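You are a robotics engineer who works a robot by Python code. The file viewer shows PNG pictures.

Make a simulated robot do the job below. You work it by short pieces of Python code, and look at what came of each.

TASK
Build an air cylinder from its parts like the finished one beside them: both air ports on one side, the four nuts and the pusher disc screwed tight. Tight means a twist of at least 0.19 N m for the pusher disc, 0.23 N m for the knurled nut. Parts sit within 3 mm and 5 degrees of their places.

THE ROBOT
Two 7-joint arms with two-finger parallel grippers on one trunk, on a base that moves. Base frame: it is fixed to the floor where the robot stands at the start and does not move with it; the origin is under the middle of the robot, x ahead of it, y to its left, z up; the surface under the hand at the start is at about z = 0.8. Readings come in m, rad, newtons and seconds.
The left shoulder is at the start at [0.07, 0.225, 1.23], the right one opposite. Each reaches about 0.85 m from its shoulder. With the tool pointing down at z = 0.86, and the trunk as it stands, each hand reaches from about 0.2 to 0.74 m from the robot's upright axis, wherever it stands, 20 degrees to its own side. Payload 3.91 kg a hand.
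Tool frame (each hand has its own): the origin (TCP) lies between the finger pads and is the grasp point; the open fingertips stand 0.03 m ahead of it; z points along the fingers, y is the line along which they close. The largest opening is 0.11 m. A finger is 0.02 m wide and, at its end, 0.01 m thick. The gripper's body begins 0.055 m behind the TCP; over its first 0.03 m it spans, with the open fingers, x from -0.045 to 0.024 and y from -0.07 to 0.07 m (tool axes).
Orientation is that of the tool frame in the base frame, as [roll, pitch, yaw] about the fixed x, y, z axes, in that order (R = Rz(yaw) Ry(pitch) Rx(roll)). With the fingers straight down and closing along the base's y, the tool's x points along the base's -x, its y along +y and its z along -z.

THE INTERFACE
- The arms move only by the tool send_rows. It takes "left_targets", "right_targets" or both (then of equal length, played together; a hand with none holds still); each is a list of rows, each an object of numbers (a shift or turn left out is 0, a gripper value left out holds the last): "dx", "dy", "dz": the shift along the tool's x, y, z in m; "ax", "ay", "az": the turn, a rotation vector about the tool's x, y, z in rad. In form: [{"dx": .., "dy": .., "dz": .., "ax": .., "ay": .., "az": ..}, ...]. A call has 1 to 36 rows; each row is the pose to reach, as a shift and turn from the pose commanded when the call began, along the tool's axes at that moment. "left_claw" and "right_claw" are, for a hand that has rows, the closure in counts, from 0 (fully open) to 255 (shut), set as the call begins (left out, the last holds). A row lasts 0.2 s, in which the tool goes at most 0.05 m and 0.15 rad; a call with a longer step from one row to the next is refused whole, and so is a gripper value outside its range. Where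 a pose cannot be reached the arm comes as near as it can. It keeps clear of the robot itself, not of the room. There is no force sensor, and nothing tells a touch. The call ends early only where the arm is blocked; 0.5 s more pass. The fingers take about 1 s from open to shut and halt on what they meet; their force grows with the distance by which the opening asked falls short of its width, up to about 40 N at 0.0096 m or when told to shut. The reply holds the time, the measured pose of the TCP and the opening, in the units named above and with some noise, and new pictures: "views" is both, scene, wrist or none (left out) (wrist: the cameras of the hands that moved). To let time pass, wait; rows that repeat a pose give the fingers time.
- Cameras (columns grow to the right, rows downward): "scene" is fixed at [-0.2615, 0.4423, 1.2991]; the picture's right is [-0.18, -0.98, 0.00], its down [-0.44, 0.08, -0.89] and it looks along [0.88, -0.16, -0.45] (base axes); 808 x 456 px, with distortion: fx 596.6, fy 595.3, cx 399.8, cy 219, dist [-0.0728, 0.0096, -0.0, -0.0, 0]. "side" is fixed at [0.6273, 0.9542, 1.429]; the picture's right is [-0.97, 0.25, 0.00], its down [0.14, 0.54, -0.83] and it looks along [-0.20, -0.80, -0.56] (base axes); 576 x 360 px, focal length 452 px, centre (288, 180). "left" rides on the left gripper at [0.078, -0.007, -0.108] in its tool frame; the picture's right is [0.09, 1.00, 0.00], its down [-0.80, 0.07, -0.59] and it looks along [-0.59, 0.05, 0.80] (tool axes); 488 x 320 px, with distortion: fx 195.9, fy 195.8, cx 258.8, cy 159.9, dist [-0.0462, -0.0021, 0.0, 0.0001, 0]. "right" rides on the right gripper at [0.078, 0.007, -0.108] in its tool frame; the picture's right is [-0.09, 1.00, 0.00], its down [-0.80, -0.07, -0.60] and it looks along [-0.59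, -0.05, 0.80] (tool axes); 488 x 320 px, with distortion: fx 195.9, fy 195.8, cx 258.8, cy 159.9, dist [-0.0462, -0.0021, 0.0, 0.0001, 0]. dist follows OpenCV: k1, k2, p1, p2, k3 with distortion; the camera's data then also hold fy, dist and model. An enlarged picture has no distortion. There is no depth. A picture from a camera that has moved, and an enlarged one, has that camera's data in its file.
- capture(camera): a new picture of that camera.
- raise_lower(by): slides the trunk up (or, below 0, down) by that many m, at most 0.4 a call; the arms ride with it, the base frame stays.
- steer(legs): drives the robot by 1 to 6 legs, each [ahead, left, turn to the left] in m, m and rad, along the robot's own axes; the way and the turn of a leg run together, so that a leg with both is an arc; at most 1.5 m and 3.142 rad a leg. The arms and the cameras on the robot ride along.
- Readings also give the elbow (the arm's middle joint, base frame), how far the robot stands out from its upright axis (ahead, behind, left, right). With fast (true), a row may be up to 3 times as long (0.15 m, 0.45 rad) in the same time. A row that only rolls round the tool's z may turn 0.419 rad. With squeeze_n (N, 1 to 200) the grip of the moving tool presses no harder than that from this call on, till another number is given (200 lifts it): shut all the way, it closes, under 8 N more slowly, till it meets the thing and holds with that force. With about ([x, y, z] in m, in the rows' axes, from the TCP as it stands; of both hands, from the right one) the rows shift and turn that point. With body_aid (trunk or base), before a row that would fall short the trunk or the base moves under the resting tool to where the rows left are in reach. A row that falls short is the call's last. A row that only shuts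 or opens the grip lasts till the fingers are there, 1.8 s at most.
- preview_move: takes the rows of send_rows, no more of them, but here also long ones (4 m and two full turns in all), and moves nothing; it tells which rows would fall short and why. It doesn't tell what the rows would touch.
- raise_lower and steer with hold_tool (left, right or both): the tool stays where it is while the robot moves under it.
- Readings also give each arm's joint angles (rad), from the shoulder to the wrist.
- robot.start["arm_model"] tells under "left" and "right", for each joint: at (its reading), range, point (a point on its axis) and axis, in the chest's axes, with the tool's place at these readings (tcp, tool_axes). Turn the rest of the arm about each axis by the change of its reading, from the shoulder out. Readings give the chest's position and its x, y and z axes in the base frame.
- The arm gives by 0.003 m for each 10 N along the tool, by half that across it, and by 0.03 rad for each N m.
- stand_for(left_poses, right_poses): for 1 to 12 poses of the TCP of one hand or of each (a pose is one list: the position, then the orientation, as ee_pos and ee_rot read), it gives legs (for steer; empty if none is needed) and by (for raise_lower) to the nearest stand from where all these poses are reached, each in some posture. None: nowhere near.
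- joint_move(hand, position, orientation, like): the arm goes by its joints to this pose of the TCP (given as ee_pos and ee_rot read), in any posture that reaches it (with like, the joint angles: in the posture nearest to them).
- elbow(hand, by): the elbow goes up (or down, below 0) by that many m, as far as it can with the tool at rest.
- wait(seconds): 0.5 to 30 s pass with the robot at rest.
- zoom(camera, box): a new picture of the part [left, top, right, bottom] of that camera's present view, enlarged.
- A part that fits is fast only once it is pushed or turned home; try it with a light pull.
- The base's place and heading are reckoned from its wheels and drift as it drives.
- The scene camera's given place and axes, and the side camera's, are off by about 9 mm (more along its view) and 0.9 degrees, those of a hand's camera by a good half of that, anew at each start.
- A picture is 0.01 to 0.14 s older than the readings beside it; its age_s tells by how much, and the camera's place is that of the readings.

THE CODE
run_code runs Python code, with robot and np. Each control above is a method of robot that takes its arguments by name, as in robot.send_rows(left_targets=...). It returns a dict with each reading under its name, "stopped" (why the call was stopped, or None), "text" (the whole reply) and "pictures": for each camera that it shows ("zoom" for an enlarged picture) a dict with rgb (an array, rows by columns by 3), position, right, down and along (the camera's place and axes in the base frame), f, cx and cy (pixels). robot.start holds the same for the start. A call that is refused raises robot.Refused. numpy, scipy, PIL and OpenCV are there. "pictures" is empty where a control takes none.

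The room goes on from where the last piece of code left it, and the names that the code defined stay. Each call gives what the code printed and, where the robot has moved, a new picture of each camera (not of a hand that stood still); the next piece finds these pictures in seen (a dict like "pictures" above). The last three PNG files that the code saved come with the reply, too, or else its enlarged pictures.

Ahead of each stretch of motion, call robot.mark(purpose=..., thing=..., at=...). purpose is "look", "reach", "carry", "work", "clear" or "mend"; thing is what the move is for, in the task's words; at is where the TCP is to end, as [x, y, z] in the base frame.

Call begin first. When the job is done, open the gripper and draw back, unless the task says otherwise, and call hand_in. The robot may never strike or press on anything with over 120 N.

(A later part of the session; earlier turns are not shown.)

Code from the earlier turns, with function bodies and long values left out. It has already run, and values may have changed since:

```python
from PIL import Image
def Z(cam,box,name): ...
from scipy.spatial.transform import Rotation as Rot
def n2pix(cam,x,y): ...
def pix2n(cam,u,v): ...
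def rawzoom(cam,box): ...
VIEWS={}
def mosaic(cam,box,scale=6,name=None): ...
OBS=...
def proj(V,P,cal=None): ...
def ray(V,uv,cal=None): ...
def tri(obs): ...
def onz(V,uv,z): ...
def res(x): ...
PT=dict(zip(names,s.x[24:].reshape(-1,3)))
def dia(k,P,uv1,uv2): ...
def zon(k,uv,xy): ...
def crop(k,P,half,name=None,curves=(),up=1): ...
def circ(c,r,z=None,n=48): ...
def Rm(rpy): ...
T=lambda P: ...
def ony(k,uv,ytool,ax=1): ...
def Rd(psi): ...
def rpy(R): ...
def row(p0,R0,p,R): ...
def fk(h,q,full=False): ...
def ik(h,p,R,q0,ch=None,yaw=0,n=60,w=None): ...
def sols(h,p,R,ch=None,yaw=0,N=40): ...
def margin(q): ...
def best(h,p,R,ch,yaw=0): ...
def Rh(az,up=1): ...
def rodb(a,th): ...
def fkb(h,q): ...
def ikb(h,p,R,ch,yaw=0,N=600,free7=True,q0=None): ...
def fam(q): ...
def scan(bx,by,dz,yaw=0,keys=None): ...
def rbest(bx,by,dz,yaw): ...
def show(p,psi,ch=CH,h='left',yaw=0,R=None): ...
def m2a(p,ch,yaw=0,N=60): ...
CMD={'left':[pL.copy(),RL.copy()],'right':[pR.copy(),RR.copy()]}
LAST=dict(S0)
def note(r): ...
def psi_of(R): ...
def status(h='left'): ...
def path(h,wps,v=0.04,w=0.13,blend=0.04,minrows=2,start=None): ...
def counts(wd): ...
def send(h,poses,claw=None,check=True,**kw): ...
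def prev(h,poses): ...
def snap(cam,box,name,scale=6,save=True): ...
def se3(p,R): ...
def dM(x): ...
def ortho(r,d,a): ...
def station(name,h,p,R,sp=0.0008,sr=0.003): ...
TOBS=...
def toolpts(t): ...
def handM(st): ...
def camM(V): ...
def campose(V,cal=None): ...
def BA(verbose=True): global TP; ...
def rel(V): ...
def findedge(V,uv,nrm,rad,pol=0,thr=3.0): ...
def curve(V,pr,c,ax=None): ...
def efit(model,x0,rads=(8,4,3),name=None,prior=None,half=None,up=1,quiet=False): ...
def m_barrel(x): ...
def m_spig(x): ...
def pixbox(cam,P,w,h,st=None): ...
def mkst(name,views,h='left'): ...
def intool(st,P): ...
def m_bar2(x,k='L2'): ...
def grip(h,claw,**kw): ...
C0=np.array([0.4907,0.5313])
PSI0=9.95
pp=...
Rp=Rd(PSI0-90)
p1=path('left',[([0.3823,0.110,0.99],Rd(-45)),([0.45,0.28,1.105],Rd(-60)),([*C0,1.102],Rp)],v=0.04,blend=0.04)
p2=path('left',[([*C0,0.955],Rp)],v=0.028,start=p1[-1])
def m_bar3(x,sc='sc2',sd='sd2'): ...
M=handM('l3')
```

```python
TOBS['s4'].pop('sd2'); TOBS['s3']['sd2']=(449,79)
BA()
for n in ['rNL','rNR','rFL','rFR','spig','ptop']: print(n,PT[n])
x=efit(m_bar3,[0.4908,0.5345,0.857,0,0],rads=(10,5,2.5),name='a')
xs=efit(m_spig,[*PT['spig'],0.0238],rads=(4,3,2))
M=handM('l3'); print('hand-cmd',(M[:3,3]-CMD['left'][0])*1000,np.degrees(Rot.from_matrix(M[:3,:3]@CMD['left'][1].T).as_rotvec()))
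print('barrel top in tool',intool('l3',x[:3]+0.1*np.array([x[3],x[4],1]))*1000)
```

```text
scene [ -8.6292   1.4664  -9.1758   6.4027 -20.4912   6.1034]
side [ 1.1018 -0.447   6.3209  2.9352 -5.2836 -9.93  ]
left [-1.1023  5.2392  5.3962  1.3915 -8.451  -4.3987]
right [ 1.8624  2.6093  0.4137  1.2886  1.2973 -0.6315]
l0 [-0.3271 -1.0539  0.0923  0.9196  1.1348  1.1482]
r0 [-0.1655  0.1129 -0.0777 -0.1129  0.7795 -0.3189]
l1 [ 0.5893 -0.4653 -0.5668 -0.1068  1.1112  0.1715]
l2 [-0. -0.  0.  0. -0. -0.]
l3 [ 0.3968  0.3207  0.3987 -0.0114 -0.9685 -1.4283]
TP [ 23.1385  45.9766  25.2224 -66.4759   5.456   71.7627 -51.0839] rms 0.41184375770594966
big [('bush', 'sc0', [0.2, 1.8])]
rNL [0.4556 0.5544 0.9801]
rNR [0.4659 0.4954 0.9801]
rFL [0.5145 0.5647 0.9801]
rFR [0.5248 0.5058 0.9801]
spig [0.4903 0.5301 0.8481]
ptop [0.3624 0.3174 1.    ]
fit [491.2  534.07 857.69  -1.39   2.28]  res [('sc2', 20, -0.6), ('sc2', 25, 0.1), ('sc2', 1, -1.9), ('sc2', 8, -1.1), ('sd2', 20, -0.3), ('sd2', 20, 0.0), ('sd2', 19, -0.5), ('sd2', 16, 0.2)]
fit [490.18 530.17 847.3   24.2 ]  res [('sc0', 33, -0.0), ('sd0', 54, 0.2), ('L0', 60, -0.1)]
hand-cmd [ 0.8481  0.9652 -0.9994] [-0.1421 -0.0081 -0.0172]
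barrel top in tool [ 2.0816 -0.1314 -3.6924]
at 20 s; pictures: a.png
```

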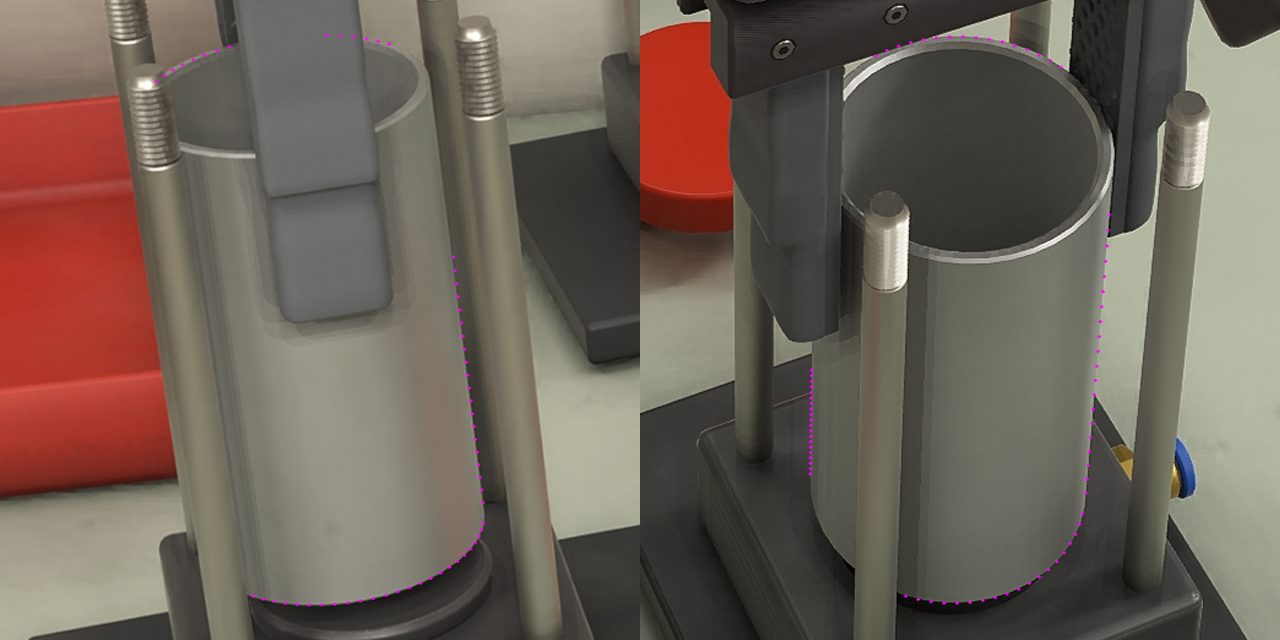

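```python
def nudge(d,h='left',n=3,claw=None,R=None,**kw):
    p0,R0=CMD[h]; d=np.array(d,float); R1=R0 if R is None else R; rv=Rot.from_matrix(R0.T@R1).as_rotvec()
    ts=np.arange(1,n+1)/n; ts=ts if n<3 else 0.5*ts+0.5*(3*ts**2-2*ts**3)
    return send(h,[(p0+d*t,R0@Rot.from_rotvec(rv*t).as_matrix()) for t in ts],claw=claw,**kw)
nudge([-0.001,-0.00385,-0.008]); status()
snap('scene',pixbox('scene',[*C0,0.90],125,140),'sc3',save=False); snap('side',pixbox('side',[*C0,0.92],95,115),'sd3',save=False)
x=efit(lambda x:m_bar3(x,'sc3','sd3'),[0.4902,0.5302,0.8497,0,0],rads=(8,4,2.5),name='a')
```

```text
left t 21.4 stopped None cmd [0.4897 0.5274 0.947 ] psi -80.1 err mm [ 1.1  0.6 -0.8] deg [-0.18  0.   -0.2 ] open 0.0554 q [1.311, 0.916, -2.105, 0.864, -0.869, 0.321, 0.283] chest [0.0042, 0.0006, 1.4384]
fit [488.78 530.2  850.28  -0.34   4.01]  res [('sc3', 20, -0.2), ('sc3', 25, 0.3), ('sc3', 3, 0.8), ('sc3', 8, 1.5), ('sd3', 20, -0.1), ('sd3', 20, 0.1), ('sd3', 19, -0.1), ('sd3', 15, 0.4)]
at 21 s; pictures: scene, left, side, a.png
```

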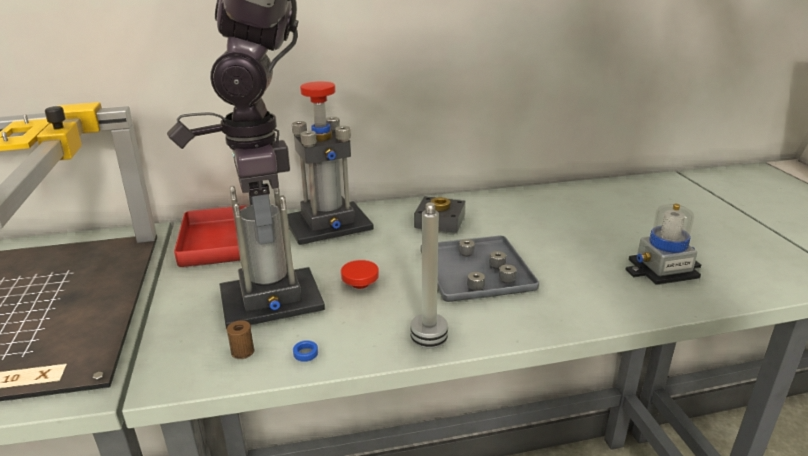

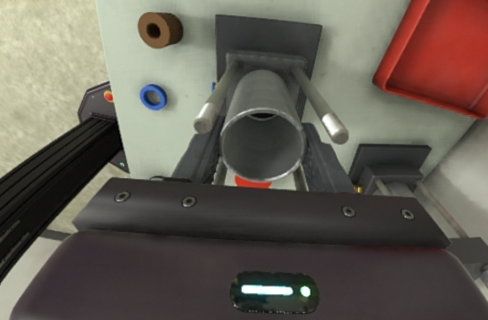

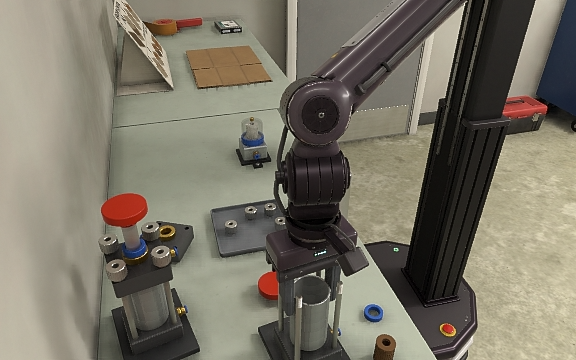

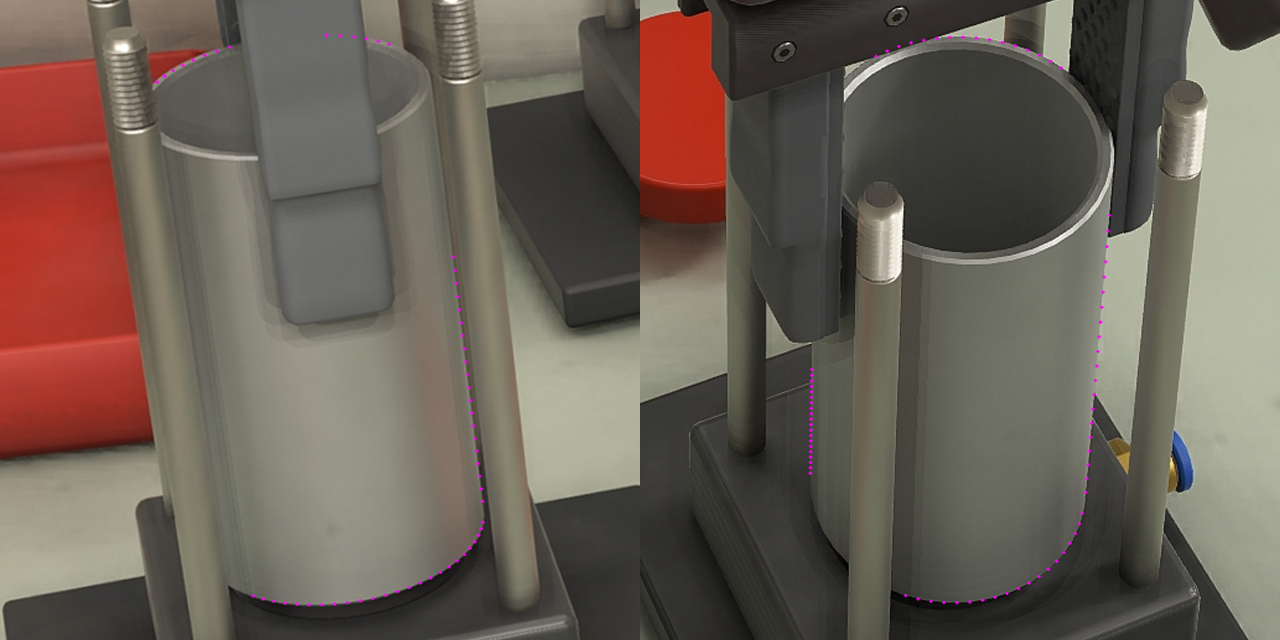

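```python
nudge([0.0013,0,-0.0012],n=2); status()
snap('scene',pixbox('scene',[*C0,0.90],125,140),'sc3',save=False); snap('side',pixbox('side',[*C0,0.92],95,115),'sd3',save=False)
x=efit(lambda x:m_bar3(x,'sc3','sd3'),[0.4897,0.5302,0.849,0,0.003],rads=(8,4,2.5),name='a')
```

```text
left t 22.0 stopped None cmd [0.491  0.5274 0.9458] psi -80.1 err mm [0.5 0.2 0.6] deg [-0.18  0.   -0.2 ] open 0.0554 q [1.307, 0.908, -2.105, 0.852, -0.869, 0.328, 0.281] chest [0.0041, 0.0007, 1.4384]
fit [490.27 529.65 850.07   0.67   4.53]  res [('sc3', 20, 0.0), ('sc3', 25, 0.1), ('sc3', 3, -1.9), ('sc3', 8, 1.4), ('sd3', 20, -0.1), ('sd3', 20, 0.1), ('sd3', 19, 0.2), ('sd3', 14, 0.1)]
at 22 s; pictures: scene, side, a.png
```

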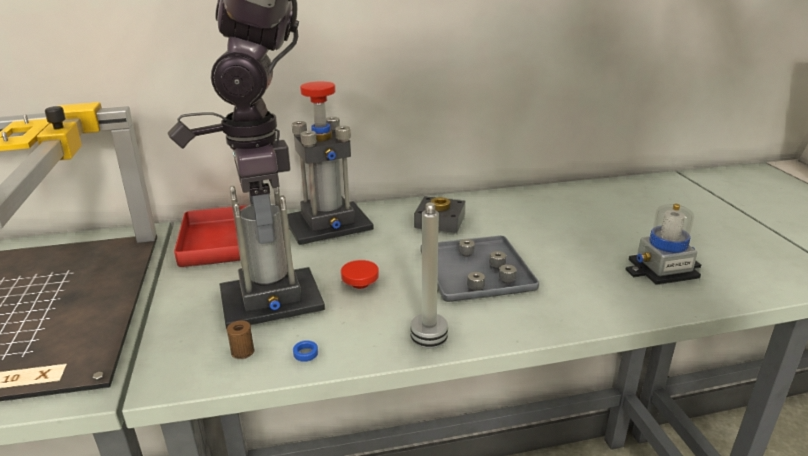

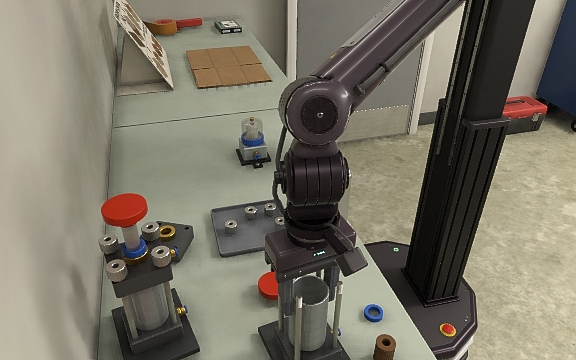

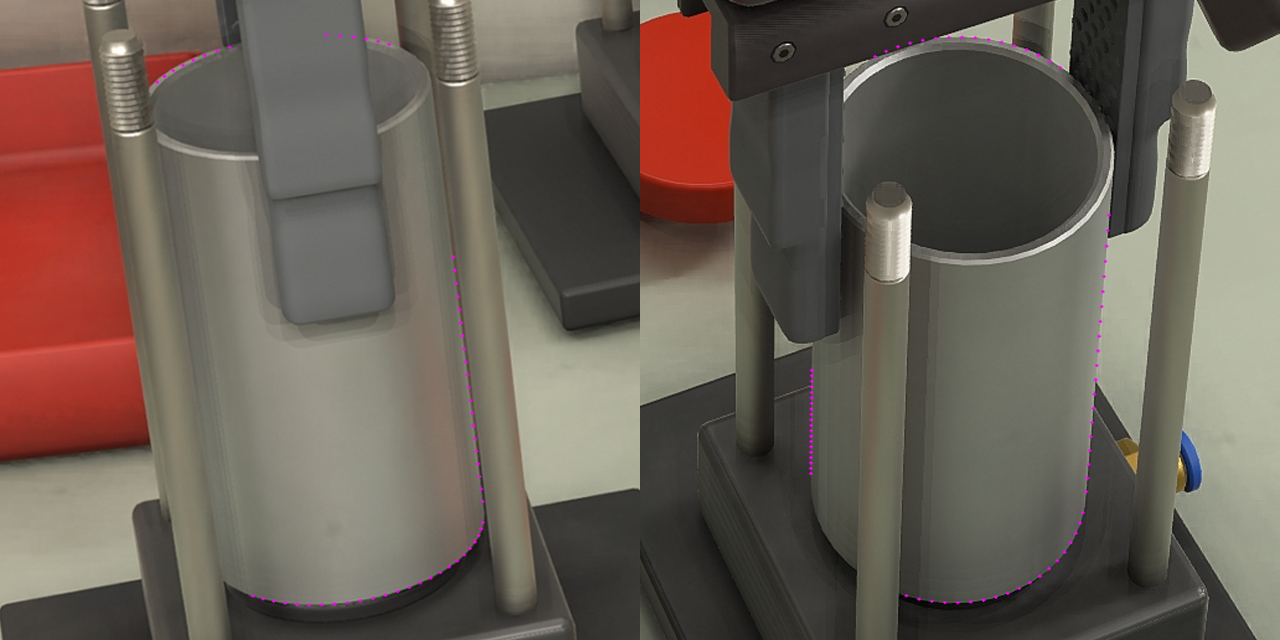

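```python
nudge([0,0.0004,-0.007],n=4); status()
snap('scene',pixbox('scene',[*C0,0.90],125,140),'sc3',save=False); snap('side',pixbox('side',[*C0,0.92],95,115),'sd3',save=False)
x=efit(lambda x:m_bar3(x,'sc3','sd3'),[0.4902,0.5302,0.8445,0,0.003],rads=(8,4,2.5),name='a')
```

```text
left t 23.1 stopped None cmd [0.491  0.5278 0.9388] psi -80.1 err mm [0.6 1.4 0.8] deg [-0.12  0.01 -0.2 ] open 0.0554 q [1.286, 0.887, -2.105, 0.817, -0.859, 0.34, 0.281] chest [0.0058, 0.0011, 1.4379]
fit [490.7  530.31 844.39   2.12   3.64]  res [('sc3', 20, -0.1), ('sc3', 25, 0.3), ('sc3', 3, 0.6), ('sc3', 8, 1.3), ('sd3', 20, -0.3), ('sd3', 20, 0.0), ('sd3', 19, 0.0), ('sd3', 12, 0.4)]
at 23 s; pictures: scene, left, side, a.png
```

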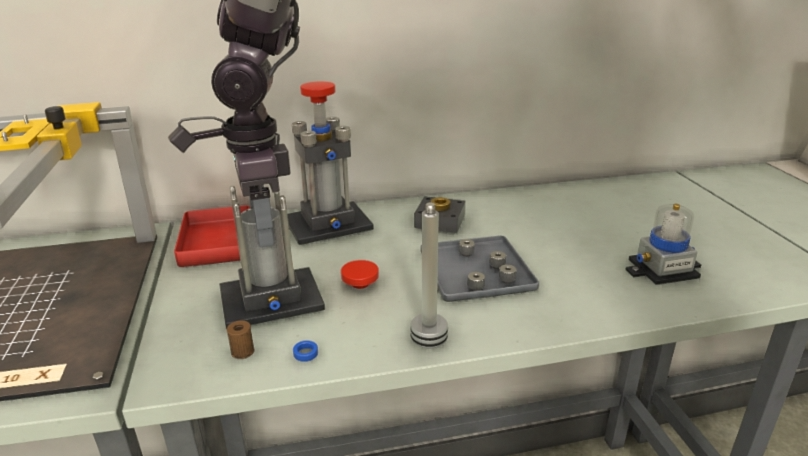

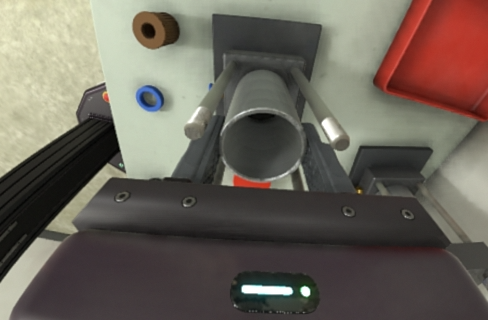

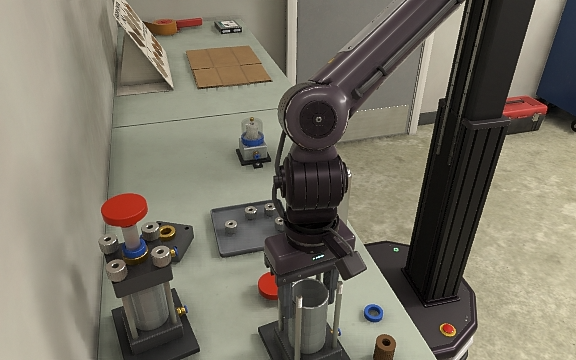

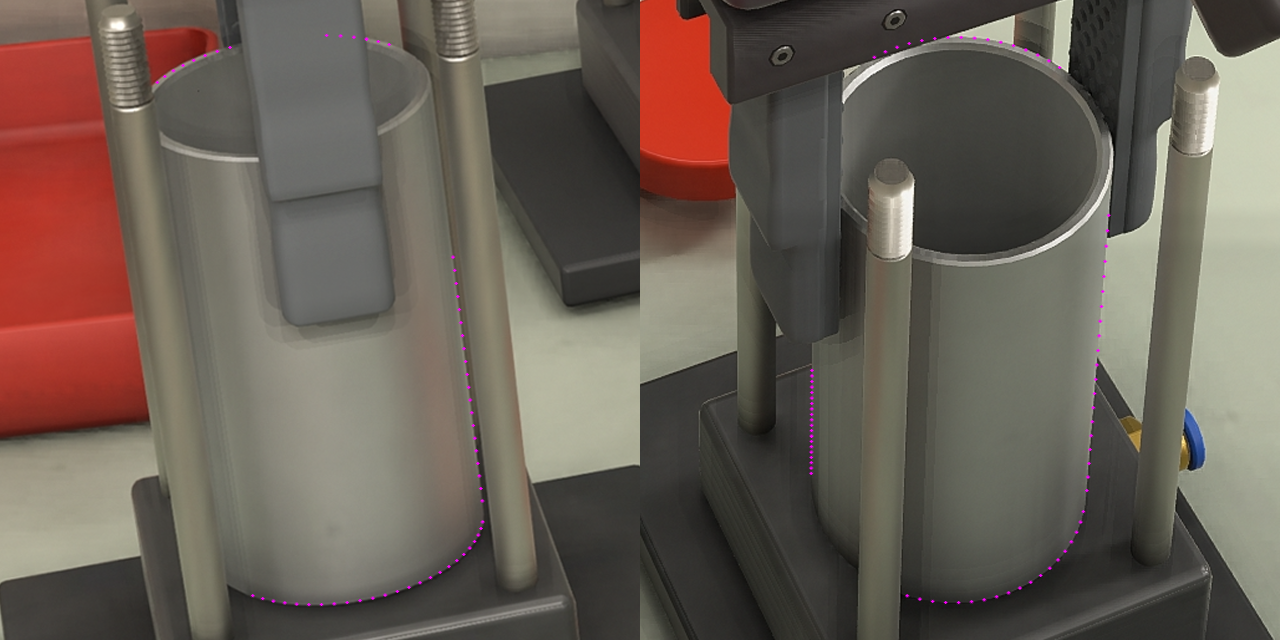

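```python
def m_pis0(x):
    c=x[:3]; out=[]
    for k in ('sc0','sd0'):
        out+=[(k,('s',x[3],-0.15,-0.02,1),c,None),(k,('s',x[3],-0.15,-0.02,-1),c,None)]
    return out
xp=efit(m_pis0,[*PT['ptop'],0.01],rads=(4,2.5),prior=[.01,.01,.0001,.01])
robot.mark(purpose='clear',thing='barrel',at=[*C0,1.05])
grip('left',counts(0.068))
PP=np.array([xp[0],xp[1]])
p1=path('left',[([*CMD['left'][0][:2],1.035],Rp),([0.43,0.43,1.065],Rp)],v=0.04)
pp=path('left',[([*CMD['left'][0][:2],1.055],Rp),([*PP,1.075],Rp),([*PP,1.04],Rp)],v=0.04,blend=0.03)
p2=path('left',[([*PP,0.957],Rp)],v=0.03,start=pp[-1])
print(len(pp),prev('left',pp+p2))
send('left',pp[:4])if False else None
robot.mark(purpose='reach',thing='piston with its rod',at=[*PP,0.957])
send('left',pp); 
send('left',p2,claw=counts(0.036)); status()
snap('left',pixbox('left',[*PP,0.96],150,200),'L4',3); snap('scene',pixbox('scene',[*PP,0.97],130,140),'sc4',4); snap('side',pixbox('side',[*PP,0.97],100,120),'sd4',4)
```

```text
fit [362.51 317.32 999.99   9.99]  res [('sc0', 18, 0.0), ('sc0', 18, 0.1), ('sd0', 20, -0.1), ('sd0', 20, -0.1)]
12 every row is in reach
left t 28.9 stopped None cmd [0.3625 0.3173 0.957 ] psi -80.1 err mm [-1.7  0.5 -0.9] deg [-0.11  0.31 -0.2 ] open 0.0354 q [1.339, 1.115, -2.089, 1.824, -0.88, -0.264, 0.81] chest [0.0043, 0.0015, 1.4443]
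at 29 s; pictures: scene, left, side, L4.png, sc4.png, sd4.png
```

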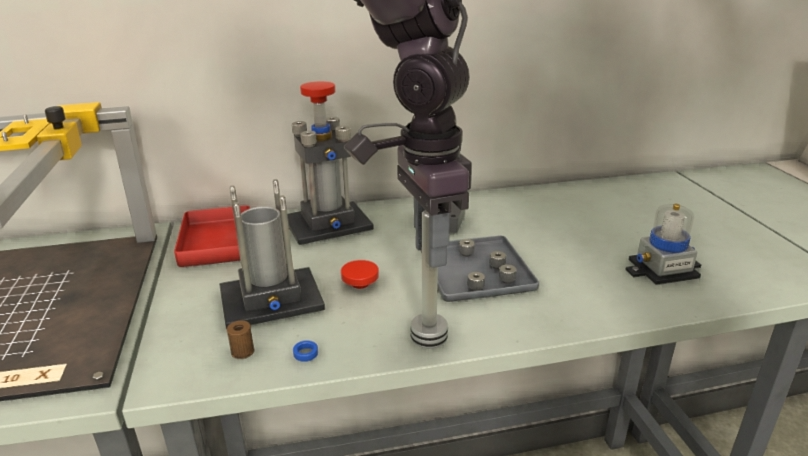

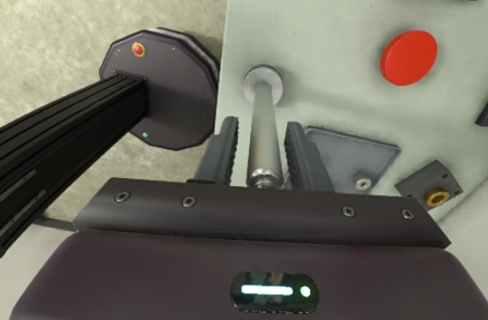

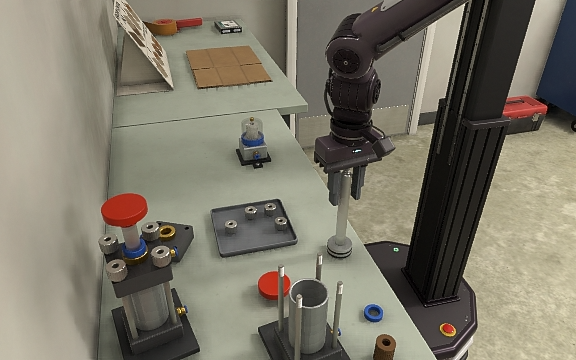

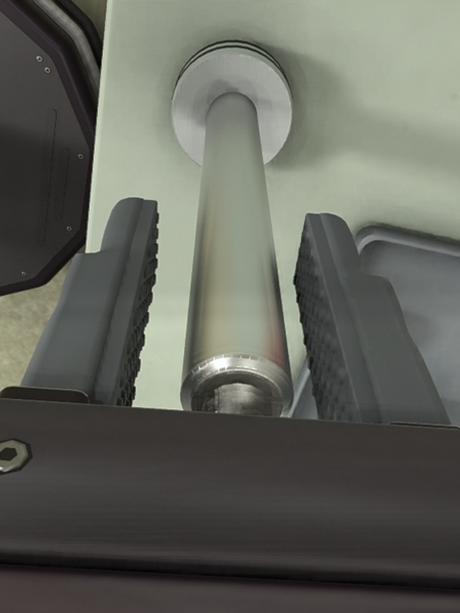

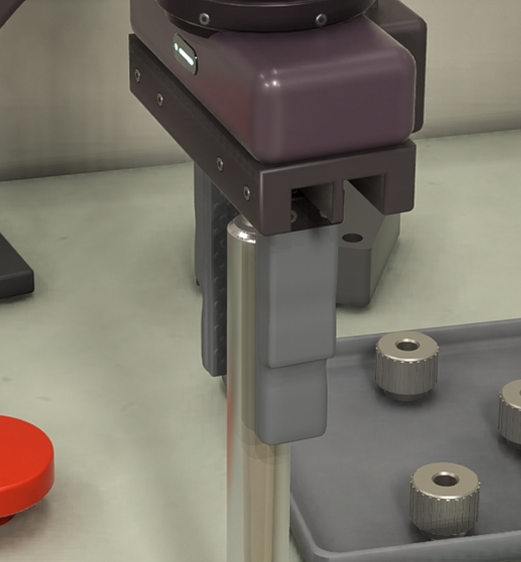

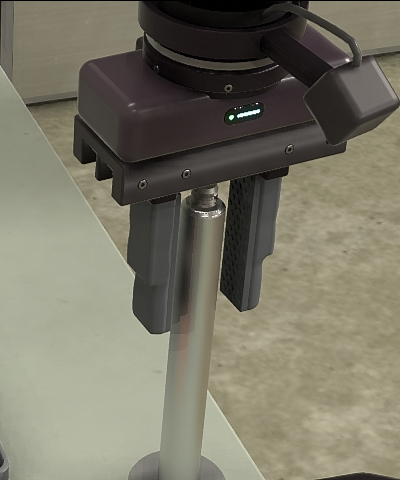

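```python
mkst('l4',['L4','sc4','sd4'])
TOBS['s1'].update(sc4=(137,75),sd4=(142,184));TOBS['s2'].update(sc4=(160,99),sd4=(186,173));TOBS['s3'].update(sc4=(220,164),sd4=(289,149));TOBS['s4'].update(sc4=(247,193))
BA()
xp=efit(m_pis0,[*PT['ptop'],0.01],rads=(4,2.5),prior=[.01,.01,.0001,.01])
print('rod in tool (fixed cams)',intool('l4',[xp[0],xp[1],0.957])*1000)
def m_pis1(x):
    c=x[:3]; k='L4'
    return [(k,('s',0.01,-0.12,-0.02,1),c,None),(k,('s',0.01,-0.12,-0.02,-1),c,None)]
x=efit(m_pis1,xp[:3],rads=(8,4,2.5),prior=[.01,.01,.0001],name='a'); print('hand cam',intool('l4',[x[0],x[1],0.957])*1000)
M=handM('l4'); print('hand-cmd',(M[:3,3]-CMD['left'][0])*1000,np.degrees(Rot.from_matrix(M[:3,:3]@CMD['left'][1].T).as_rotvec()))
```

```text
scene [ -8.8206   1.4398  -9.1152   6.3669 -20.4964   6.1691]
side [ 0.9834 -0.3266  6.1198  2.8564 -5.2698 -9.8415]
left [-1.1066  5.3413  5.2671  1.2483 -8.392  -4.3272]
right [ 1.9948  2.6851  0.5268  1.294   1.3274 -0.5906]
l0 [-0.4712 -0.8773  0.2953  0.9545  1.317   1.1711]
r0 [-0.1744  0.1203 -0.0737 -0.1186  0.7891 -0.3043]
l1 [ 0.6345 -0.2695 -0.3433 -0.0376  1.2415  0.2039]
l2 [0. 0. 0. 0. 0. 0.]
l3 [ 0.5783  0.5192  0.6073  0.0327 -1.1007 -1.3862]
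l4 [-0.3388 -0.4133 -0.5126 -0.7723  0.4233 -0.2177]
TP [ 23.1186  45.9848  25.2259 -66.6412   5.4559  71.7825 -51.2471] rms 0.40888864046947015
big [('bush', 'sc0', [0.2, 1.8])]
fit [362.66 317.49 999.92   9.99]  res [('sc0', 18, 0.0), ('sc0', 18, 0.1), ('sd0', 20, -0.1), ('sd0', 20, -0.1)]
rod in tool (fixed cams) [0.1771 1.2285 0.1514]
fit [362.86 316.88 999.92]  res [('L4', 20, -0.1), ('L4', 20, 0.1)]
hand cam [-0.4539  1.3228  0.1513]
hand-cmd [-1.0334 -0.2105  0.1539] [-0.0241  0.1135 -0.0867]
at 29 s; pictures: a.png
```

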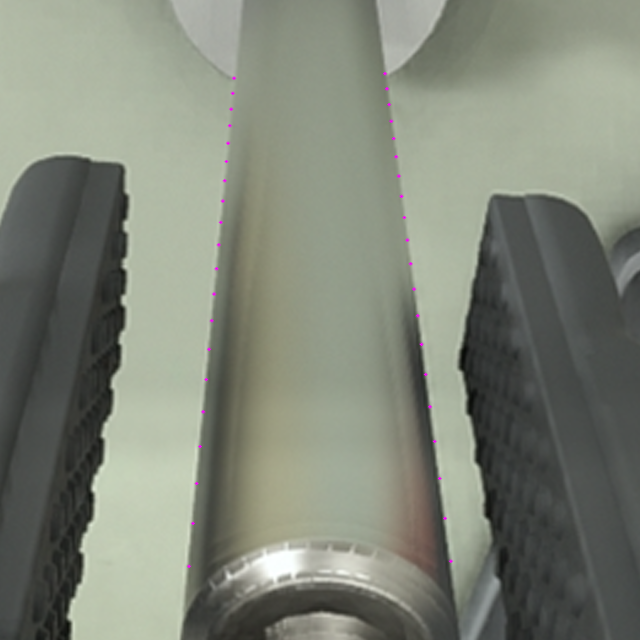

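```python
C0=np.array([0.4904,0.5303])
st=[CMD['left'][0]+CMD['left'][1][:,1]*0.0012,Rp]
p1=path('left',[([0.364,0.318,1.02],Rp),([0.45,0.40,1.155],Rp),([*C0,1.155],Rp)],v=0.04,blend=0.04,start=st)
p2=path('left',[([C0[0],C0[1]-0.0005,1.108],Rp)],v=0.02,start=p1[-1])
t=prev('left',p1+p2); print(len(p1),t)
for p,R in p1: print(np.round(p,3))
assert 'every row is in reach' in t
send('left',[st],claw=255); 
print(LAST['left_opening'],LAST['time_s'])
if LAST['left_opening']>0.021: grip('left',255)
status()
```

```text
12 every row is in reach
[0.364 0.318 0.969]
[0.365 0.319 0.998]
[0.374 0.328 1.033]
[0.391 0.344 1.063]
[0.409 0.361 1.091]
[0.427 0.378 1.119]
[0.445 0.4   1.144]
[0.46  0.432 1.155]
[0.471 0.468 1.155]
[0.482 0.503 1.155]
[0.488 0.523 1.155]
[0.49  0.53  1.155]
0.0198 29.7
left t 29.7 stopped None cmd [0.3637 0.3175 0.957 ] psi -80.1 err mm [ 0.5 -0.1  0.3] deg [-0.11  0.31 -0.2 ] open 0.0198 q [1.34, 1.114, -2.086, 1.817, -0.883, -0.26, 0.808] chest [0.0042, 0.0015, 1.4442]
at 30 s; pictures: scene, left, side
```

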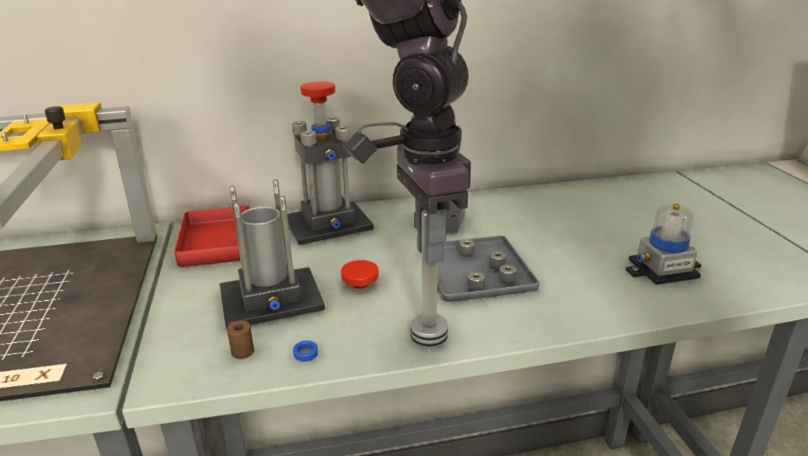

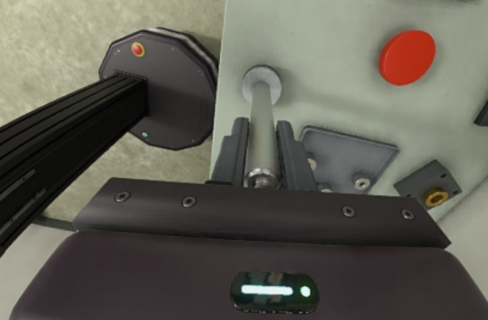

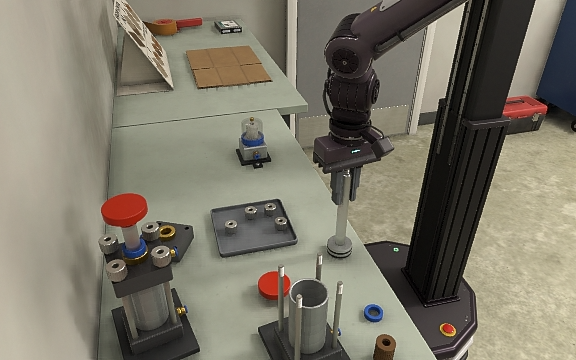

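```python
robot.mark(purpose='carry',thing='piston into the barrel',at=[*C0,1.005])
send('left',p1+p2); status()
snap('scene',pixbox('scene',[*C0,0.995],100,150),'sc5'); snap('side',pixbox('side',[*C0,0.99],95,115),'sd5'); snap('left',pixbox('left',[*C0,0.97],110,106),'L5',6)
```

```text
left t 34.2 stopped None cmd [0.4904 0.5298 1.108 ] psi -80.1 err mm [0.1 0.4 0. ] deg [-0.11  0.31 -0.26] open 0.0198 q [1.7, 1.131, -2.049, 1.154, -1.26, 0.195, 0.211] chest [0.0063, 0.0033, 1.4459]
at 34 s; pictures: scene, left, side, sc5.png, sd5.png, L5.png
```

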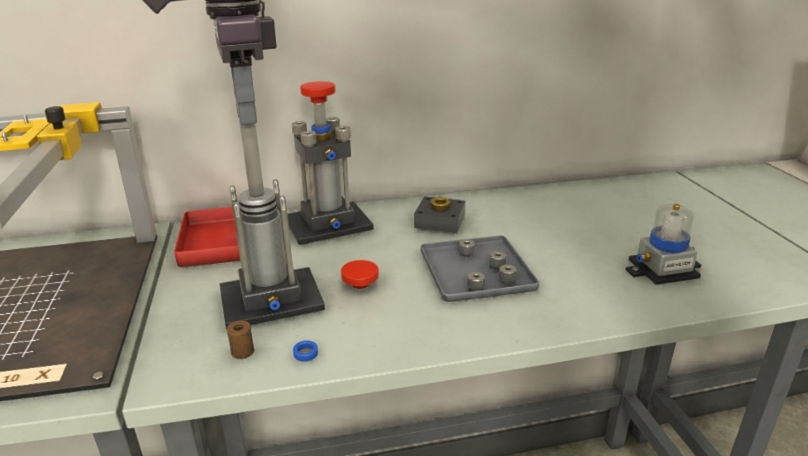

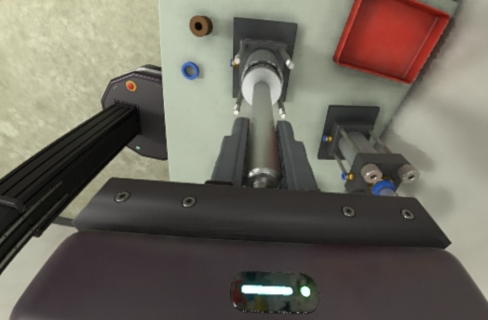

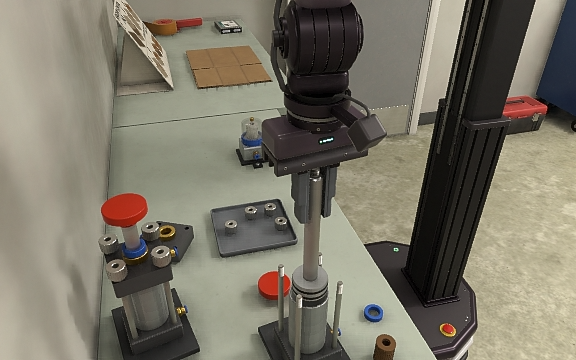

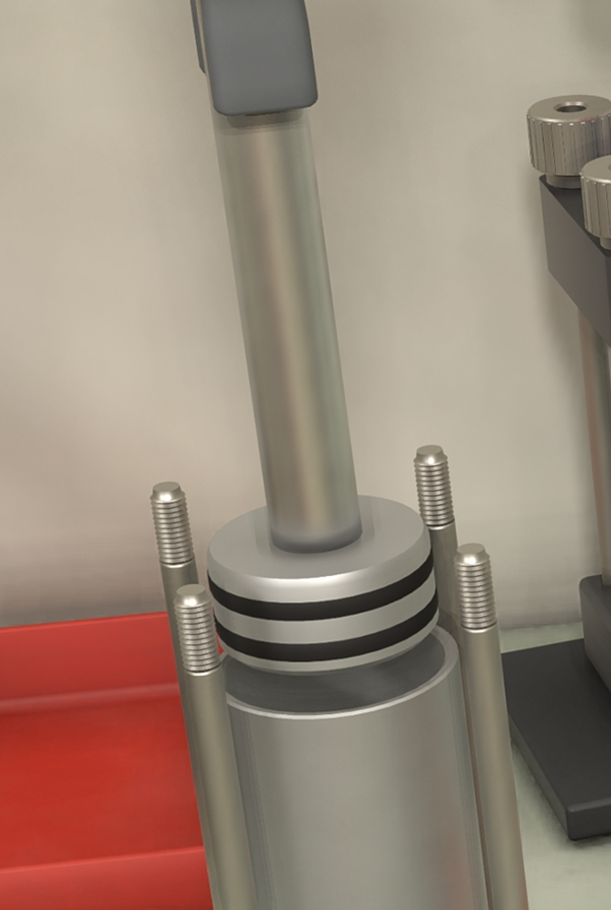

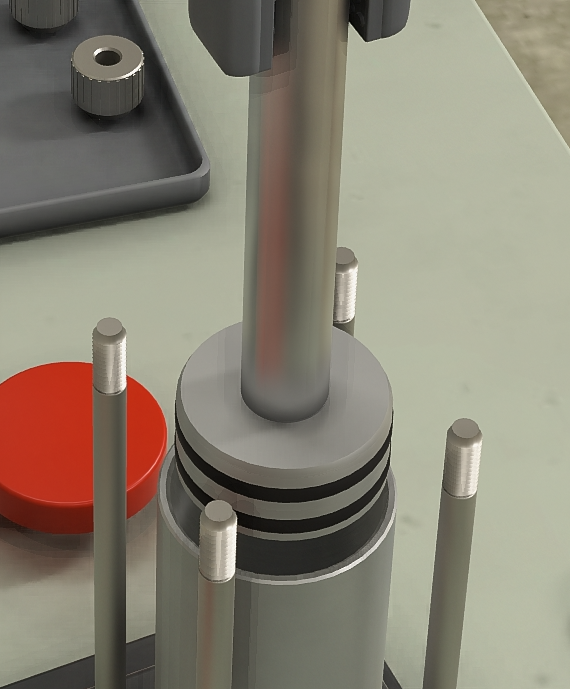

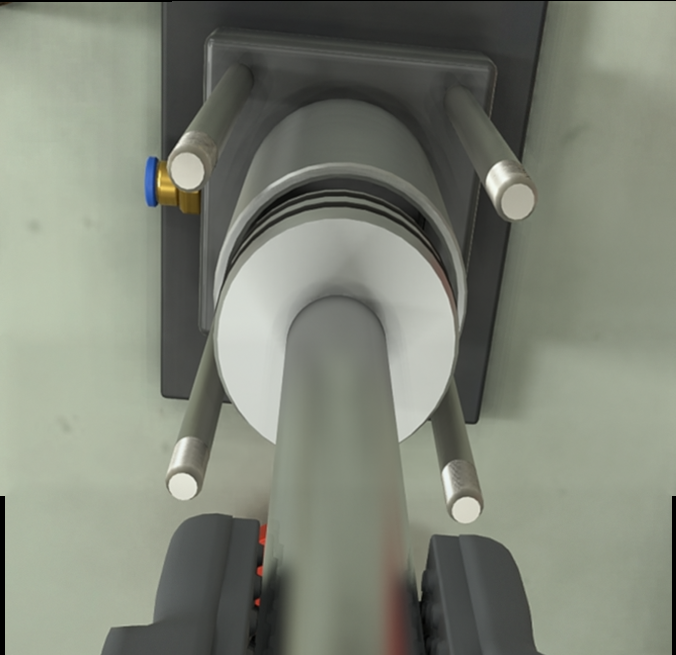

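```python
mkst('l5',['L5','sc5','sd5'])
for n,uv in dict(rNL=(187,171),rFL=(516,201),rNR=(182,486),rFR=(465,509)).items(): OBS[n]['L5']=uv
BA(False)
print([PT[n] for n in ('rNL','rNR','rFL','rFR','spig','ptop')])
xp=efit(m_pis0,[*PT['ptop'],0.01],rads=(4,2.5),prior=[.01,.01,.0001,.01])
ZT=xp[2]-0.2
def m_rings(x):
    c=np.array([xp[0],xp[1],ZT]); return [(k,('c',x[4],x[i],-70,70,pol),c,None) for k in ('sc0','sd0') for i,pol in zip(range(4),(0,0,0,0))]
print([zon('sc0',(1212,v),[xp[0]-0.025,xp[1]+0.005])[2]-ZT for v in (1336,1356,1369,1386,1400,1407)])
xr=efit(m_rings,[0.0035,0.0078,0.0135,0.0178,0.025],rads=(4,2.5),name='a')
def m_pis(x,sc='sc5',sd='sd5'):
    c=x[:3]; ax=np.array([x[3],x[4],1.]); out=[]
    for k in (sc,sd):
        out+=[(k,('s',0.01,0.04,0.115,s),c,ax) for s in (1,-1)]
        out+=[(k,('c',xr[4],xr[i],-50 if k==sc else -15,75),c,ax) for i in range(4)]
    return out
x=efit(m_pis,[0.4895,0.5305,0.951,0,0],rads=(8,4,2.5),name='b')
def m_btop(x,sc='sc5',sd='sd5'):
    c=np.array([x[0],x[1],0.9443]); r=x[2]
    return [(sc,('s',r,-0.045,-0.002,1),c,None),(sd,('s',r,-0.06,-0.002,1),c,None),(sd,('s',r,-0.06,-0.002,-1),c,None)]
xb=efit(m_btop,[*C0,0.028],rads=(6,3),name='c')
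```

```text
[array([0.4557, 0.5546, 0.9801]), array([0.466 , 0.4955, 0.9801]), array([0.5146, 0.5649, 0.9801]), array([0.525 , 0.5059, 0.9802]), array([0.4904, 0.5303, 0.8481]), array([0.3626, 0.3175, 1.    ])]
fit [362.61 317.42 999.98   9.99]  res [('sc0', 18, 0.0), ('sc0', 18, 0.1), ('sd0', 20, -0.1), ('sd0', 20, -0.1)]
[np.float64(0.027332176582813172), np.float64(0.020961562133837597), np.float64(0.016795288662838637), np.float64(0.011316639071910273), np.float64(0.00677868838400375), np.float64(0.004500802550281735)]
fit [ 3.76  6.06 10.42 16.07 24.43]  res [('sc0', 26, 0.2), ('sc0', 28, 0.2), ('sc0', 28, 0.3), ('sc0', 28, 0.2), ('sd0', 22, -0.5), ('sd0', 28, -0.5), ('sd0', 28, -0.5), ('sd0', 28, -0.4)]
fit [489.76 530.46 950.26   5.73   2.14]  res [('sc5', 20, -0.1), ('sc5', 20, -0.1), ('sc5', 25, 0.1), ('sc5', 25, 0.0), ('sc5', 25, -0.2), ('sc5', 25, 0.0), ('sd5', 20, -0.0), ('sd5', 20, -0.1), ('sd5', 18, 0.1), ('sd5', 18, 0.0), ('sd5', 18, -0.1), ('sd5', 18, 0.0)]
code23:27: RuntimeWarning: invalid value encountered in arccos
  a=np.arccos(min(1,pr[1]/D))*pr[4]; u1=np.cos(a)*e1+np.sin(a)*e2; z=np.linspace(pr[2],pr[3],20); P=c+pr[1]*u1+np.outer(z,ax); Tn=np.tile(ax,(20,1)); u=np.tile(u1,(20,1))
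fit [490.8  530.5   27.95]  res [('sc5', 20, -0.0), ('sd5', 20, -0.0), ('sd5', 19, -0.0)]
at 34 s; pictures: a.png, b.png, c.png
```

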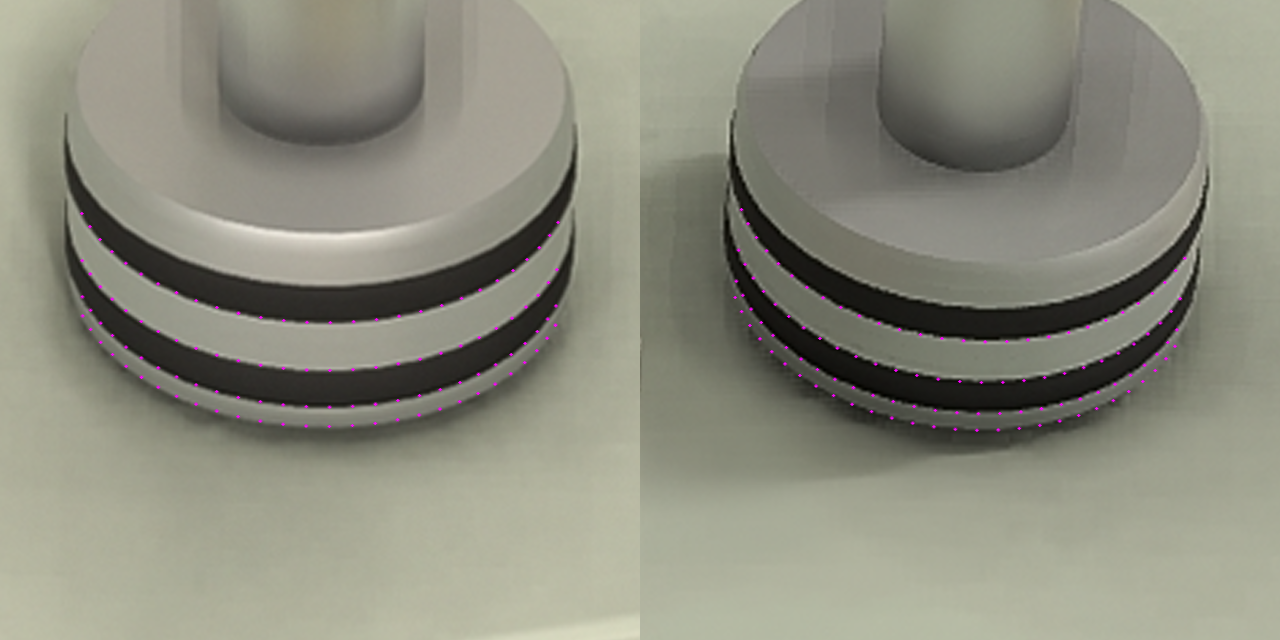

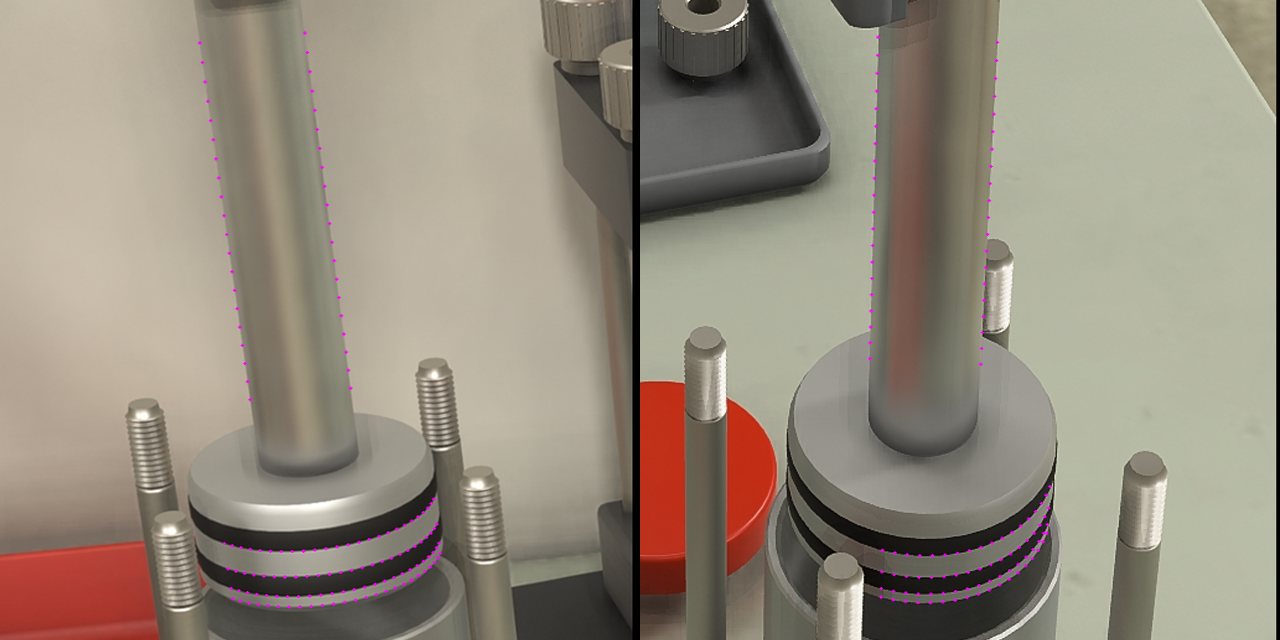

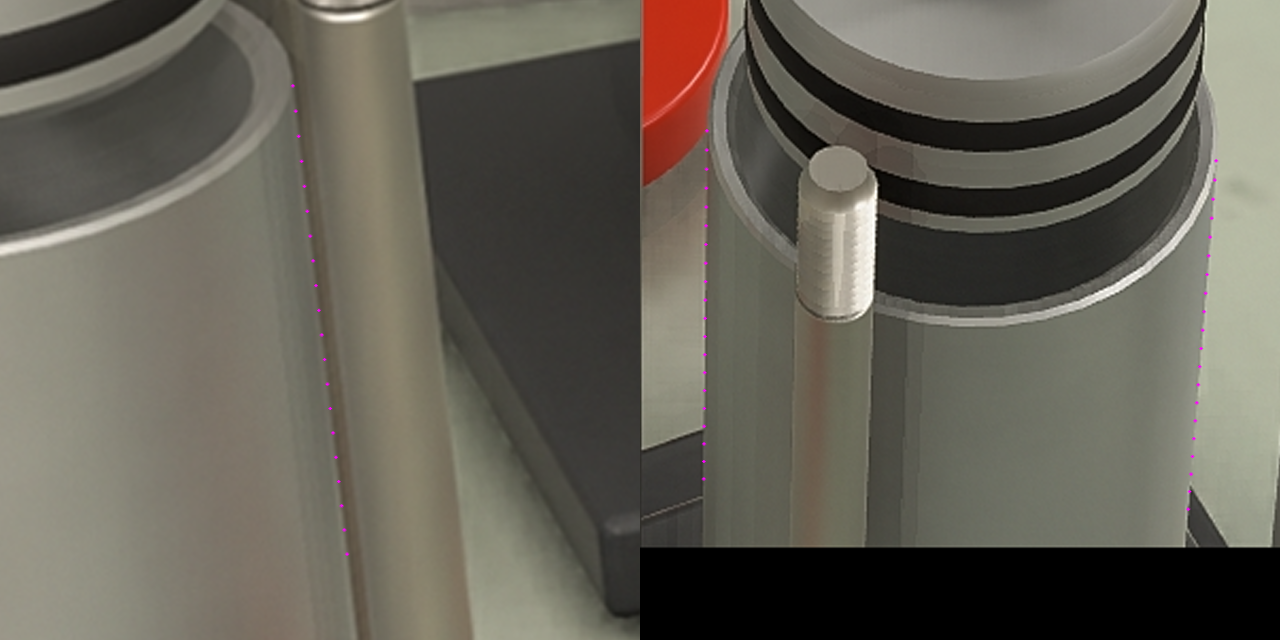

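```python
Rn=Rot.from_rotvec([0.0021,-0.0057,0]).as_matrix()@CMD['left'][1]
p0=CMD['left'][0].copy(); d=np.array([0.00015,-0.0003,0])
send('left',[(p0+d+[0,0,-0.002],Rn),(p0+d+[0,0,-0.005],Rn),(p0+d+[0,0,-0.008],Rn),(p0+d+[0,0,-0.011],Rn),(p0+d+[0,0,-0.014],Rn)]); status()
snap('scene',pixbox('scene',[*C0,0.995],100,150),'sc6',save=False); snap('side',pixbox('side',[*C0,0.99],95,115),'sd6',save=False)
def m_pis2(x,sc='sc6',sd='sd6'):
    c=x[:3]; ax=np.array([x[3],x[4],1.]); out=[]
    for k in (sc,sd):
        out+=[(k,('s',0.01,0.055,0.115,s),c,ax) for s in (1,-1)]
        out+=[(k,('c',xr[4],xr[i],-50 if k==sc else -15,75),c,ax) for i in (3,)]
    return out
x=efit(m_pis2,[0.4908,0.5305,0.9365,0,0],rads=(6,4,2.5),name='b')
```

```text
left t 35.5 stopped None cmd [0.4905 0.5295 1.094 ] psi -80.0 err mm [-1.3 -0.2  0. ] deg [-0.07  0.07 -0.2 ] open 0.0198 q [1.669, 1.134, -2.047, 1.164, -1.22, 0.183, 0.225] chest [0.0062, 0.0034, 1.4459]
fit [490.17 530.49 937.22  -3.43  -2.83]  res [('sc6', 20, -0.2), ('sc6', 20, -0.1), ('sc6', 25, 0.0), ('sd6', 20, -0.1), ('sd6', 20, -0.0), ('sd6', 18, -0.1)]
at 36 s; pictures: scene, left, side, b.png
```

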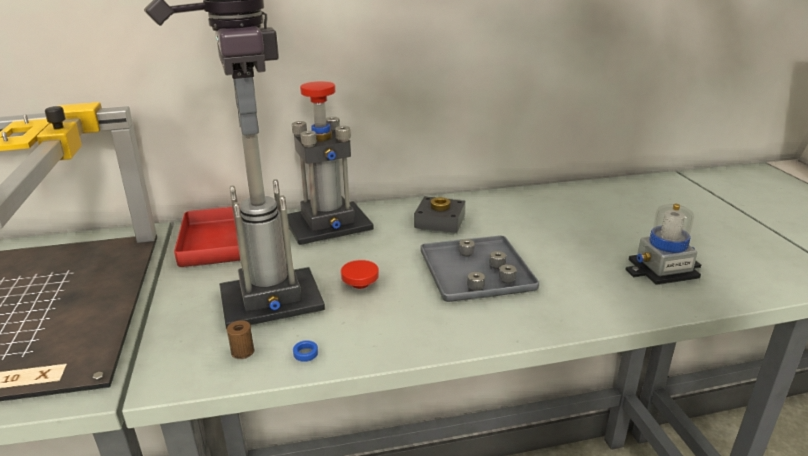

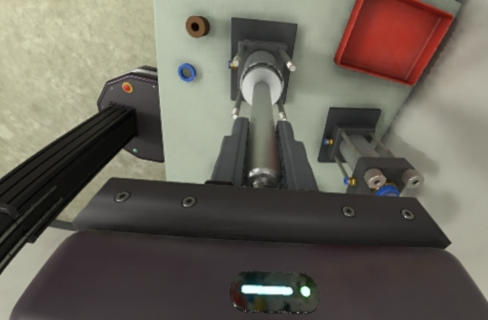

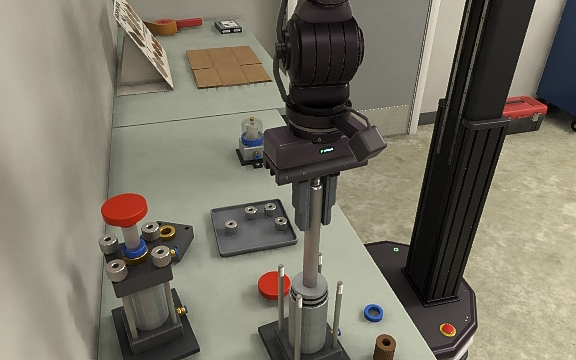

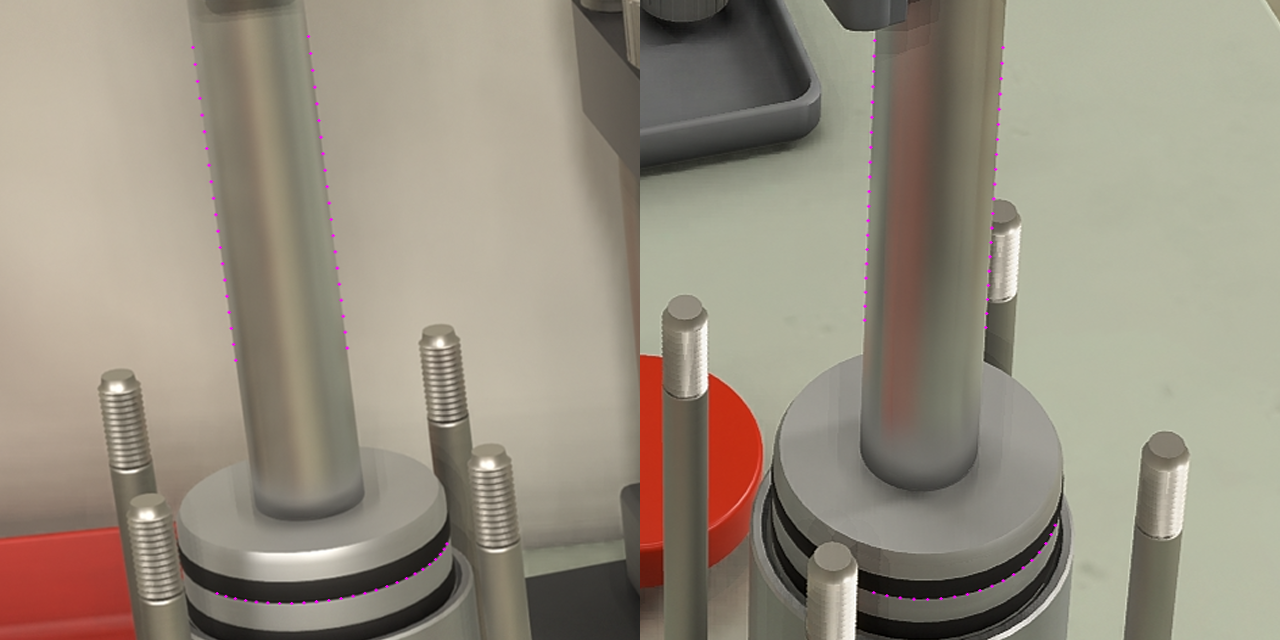

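```python
tgt=CMD['left'][0]+[0.0007,0.0003,-0.0895]
send('left',path('left',[(tgt,CMD['left'][1])],v=0.012)); status()
snap('scene',pixbox('scene',[*C0,0.985],100,140),'sc6',save=False); snap('side',pixbox('side',[*C0,0.98],95,115),'sd6',save=False); snap('left',pixbox('left',[*C0,0.99],200,170),'L6',3)
for k in ('sc6','sd6'): Image.fromarray(VIEWS[k]['rgb']).save(k+'.png')
```

```text
left t 37.9 stopped None cmd [0.4912 0.5298 1.0045] psi -80.0 err mm [-0.  -1.  -0.4] deg [ 0.02  0.2  -0.2 ] open 0.0198 q [1.435, 1.016, -2.07, 1.007, -0.991, 0.244, 0.255] chest [0.0048, 0.002, 1.4474]
at 38 s; pictures: scene, left, side, L6.png, sc6.png, sd6.png
```

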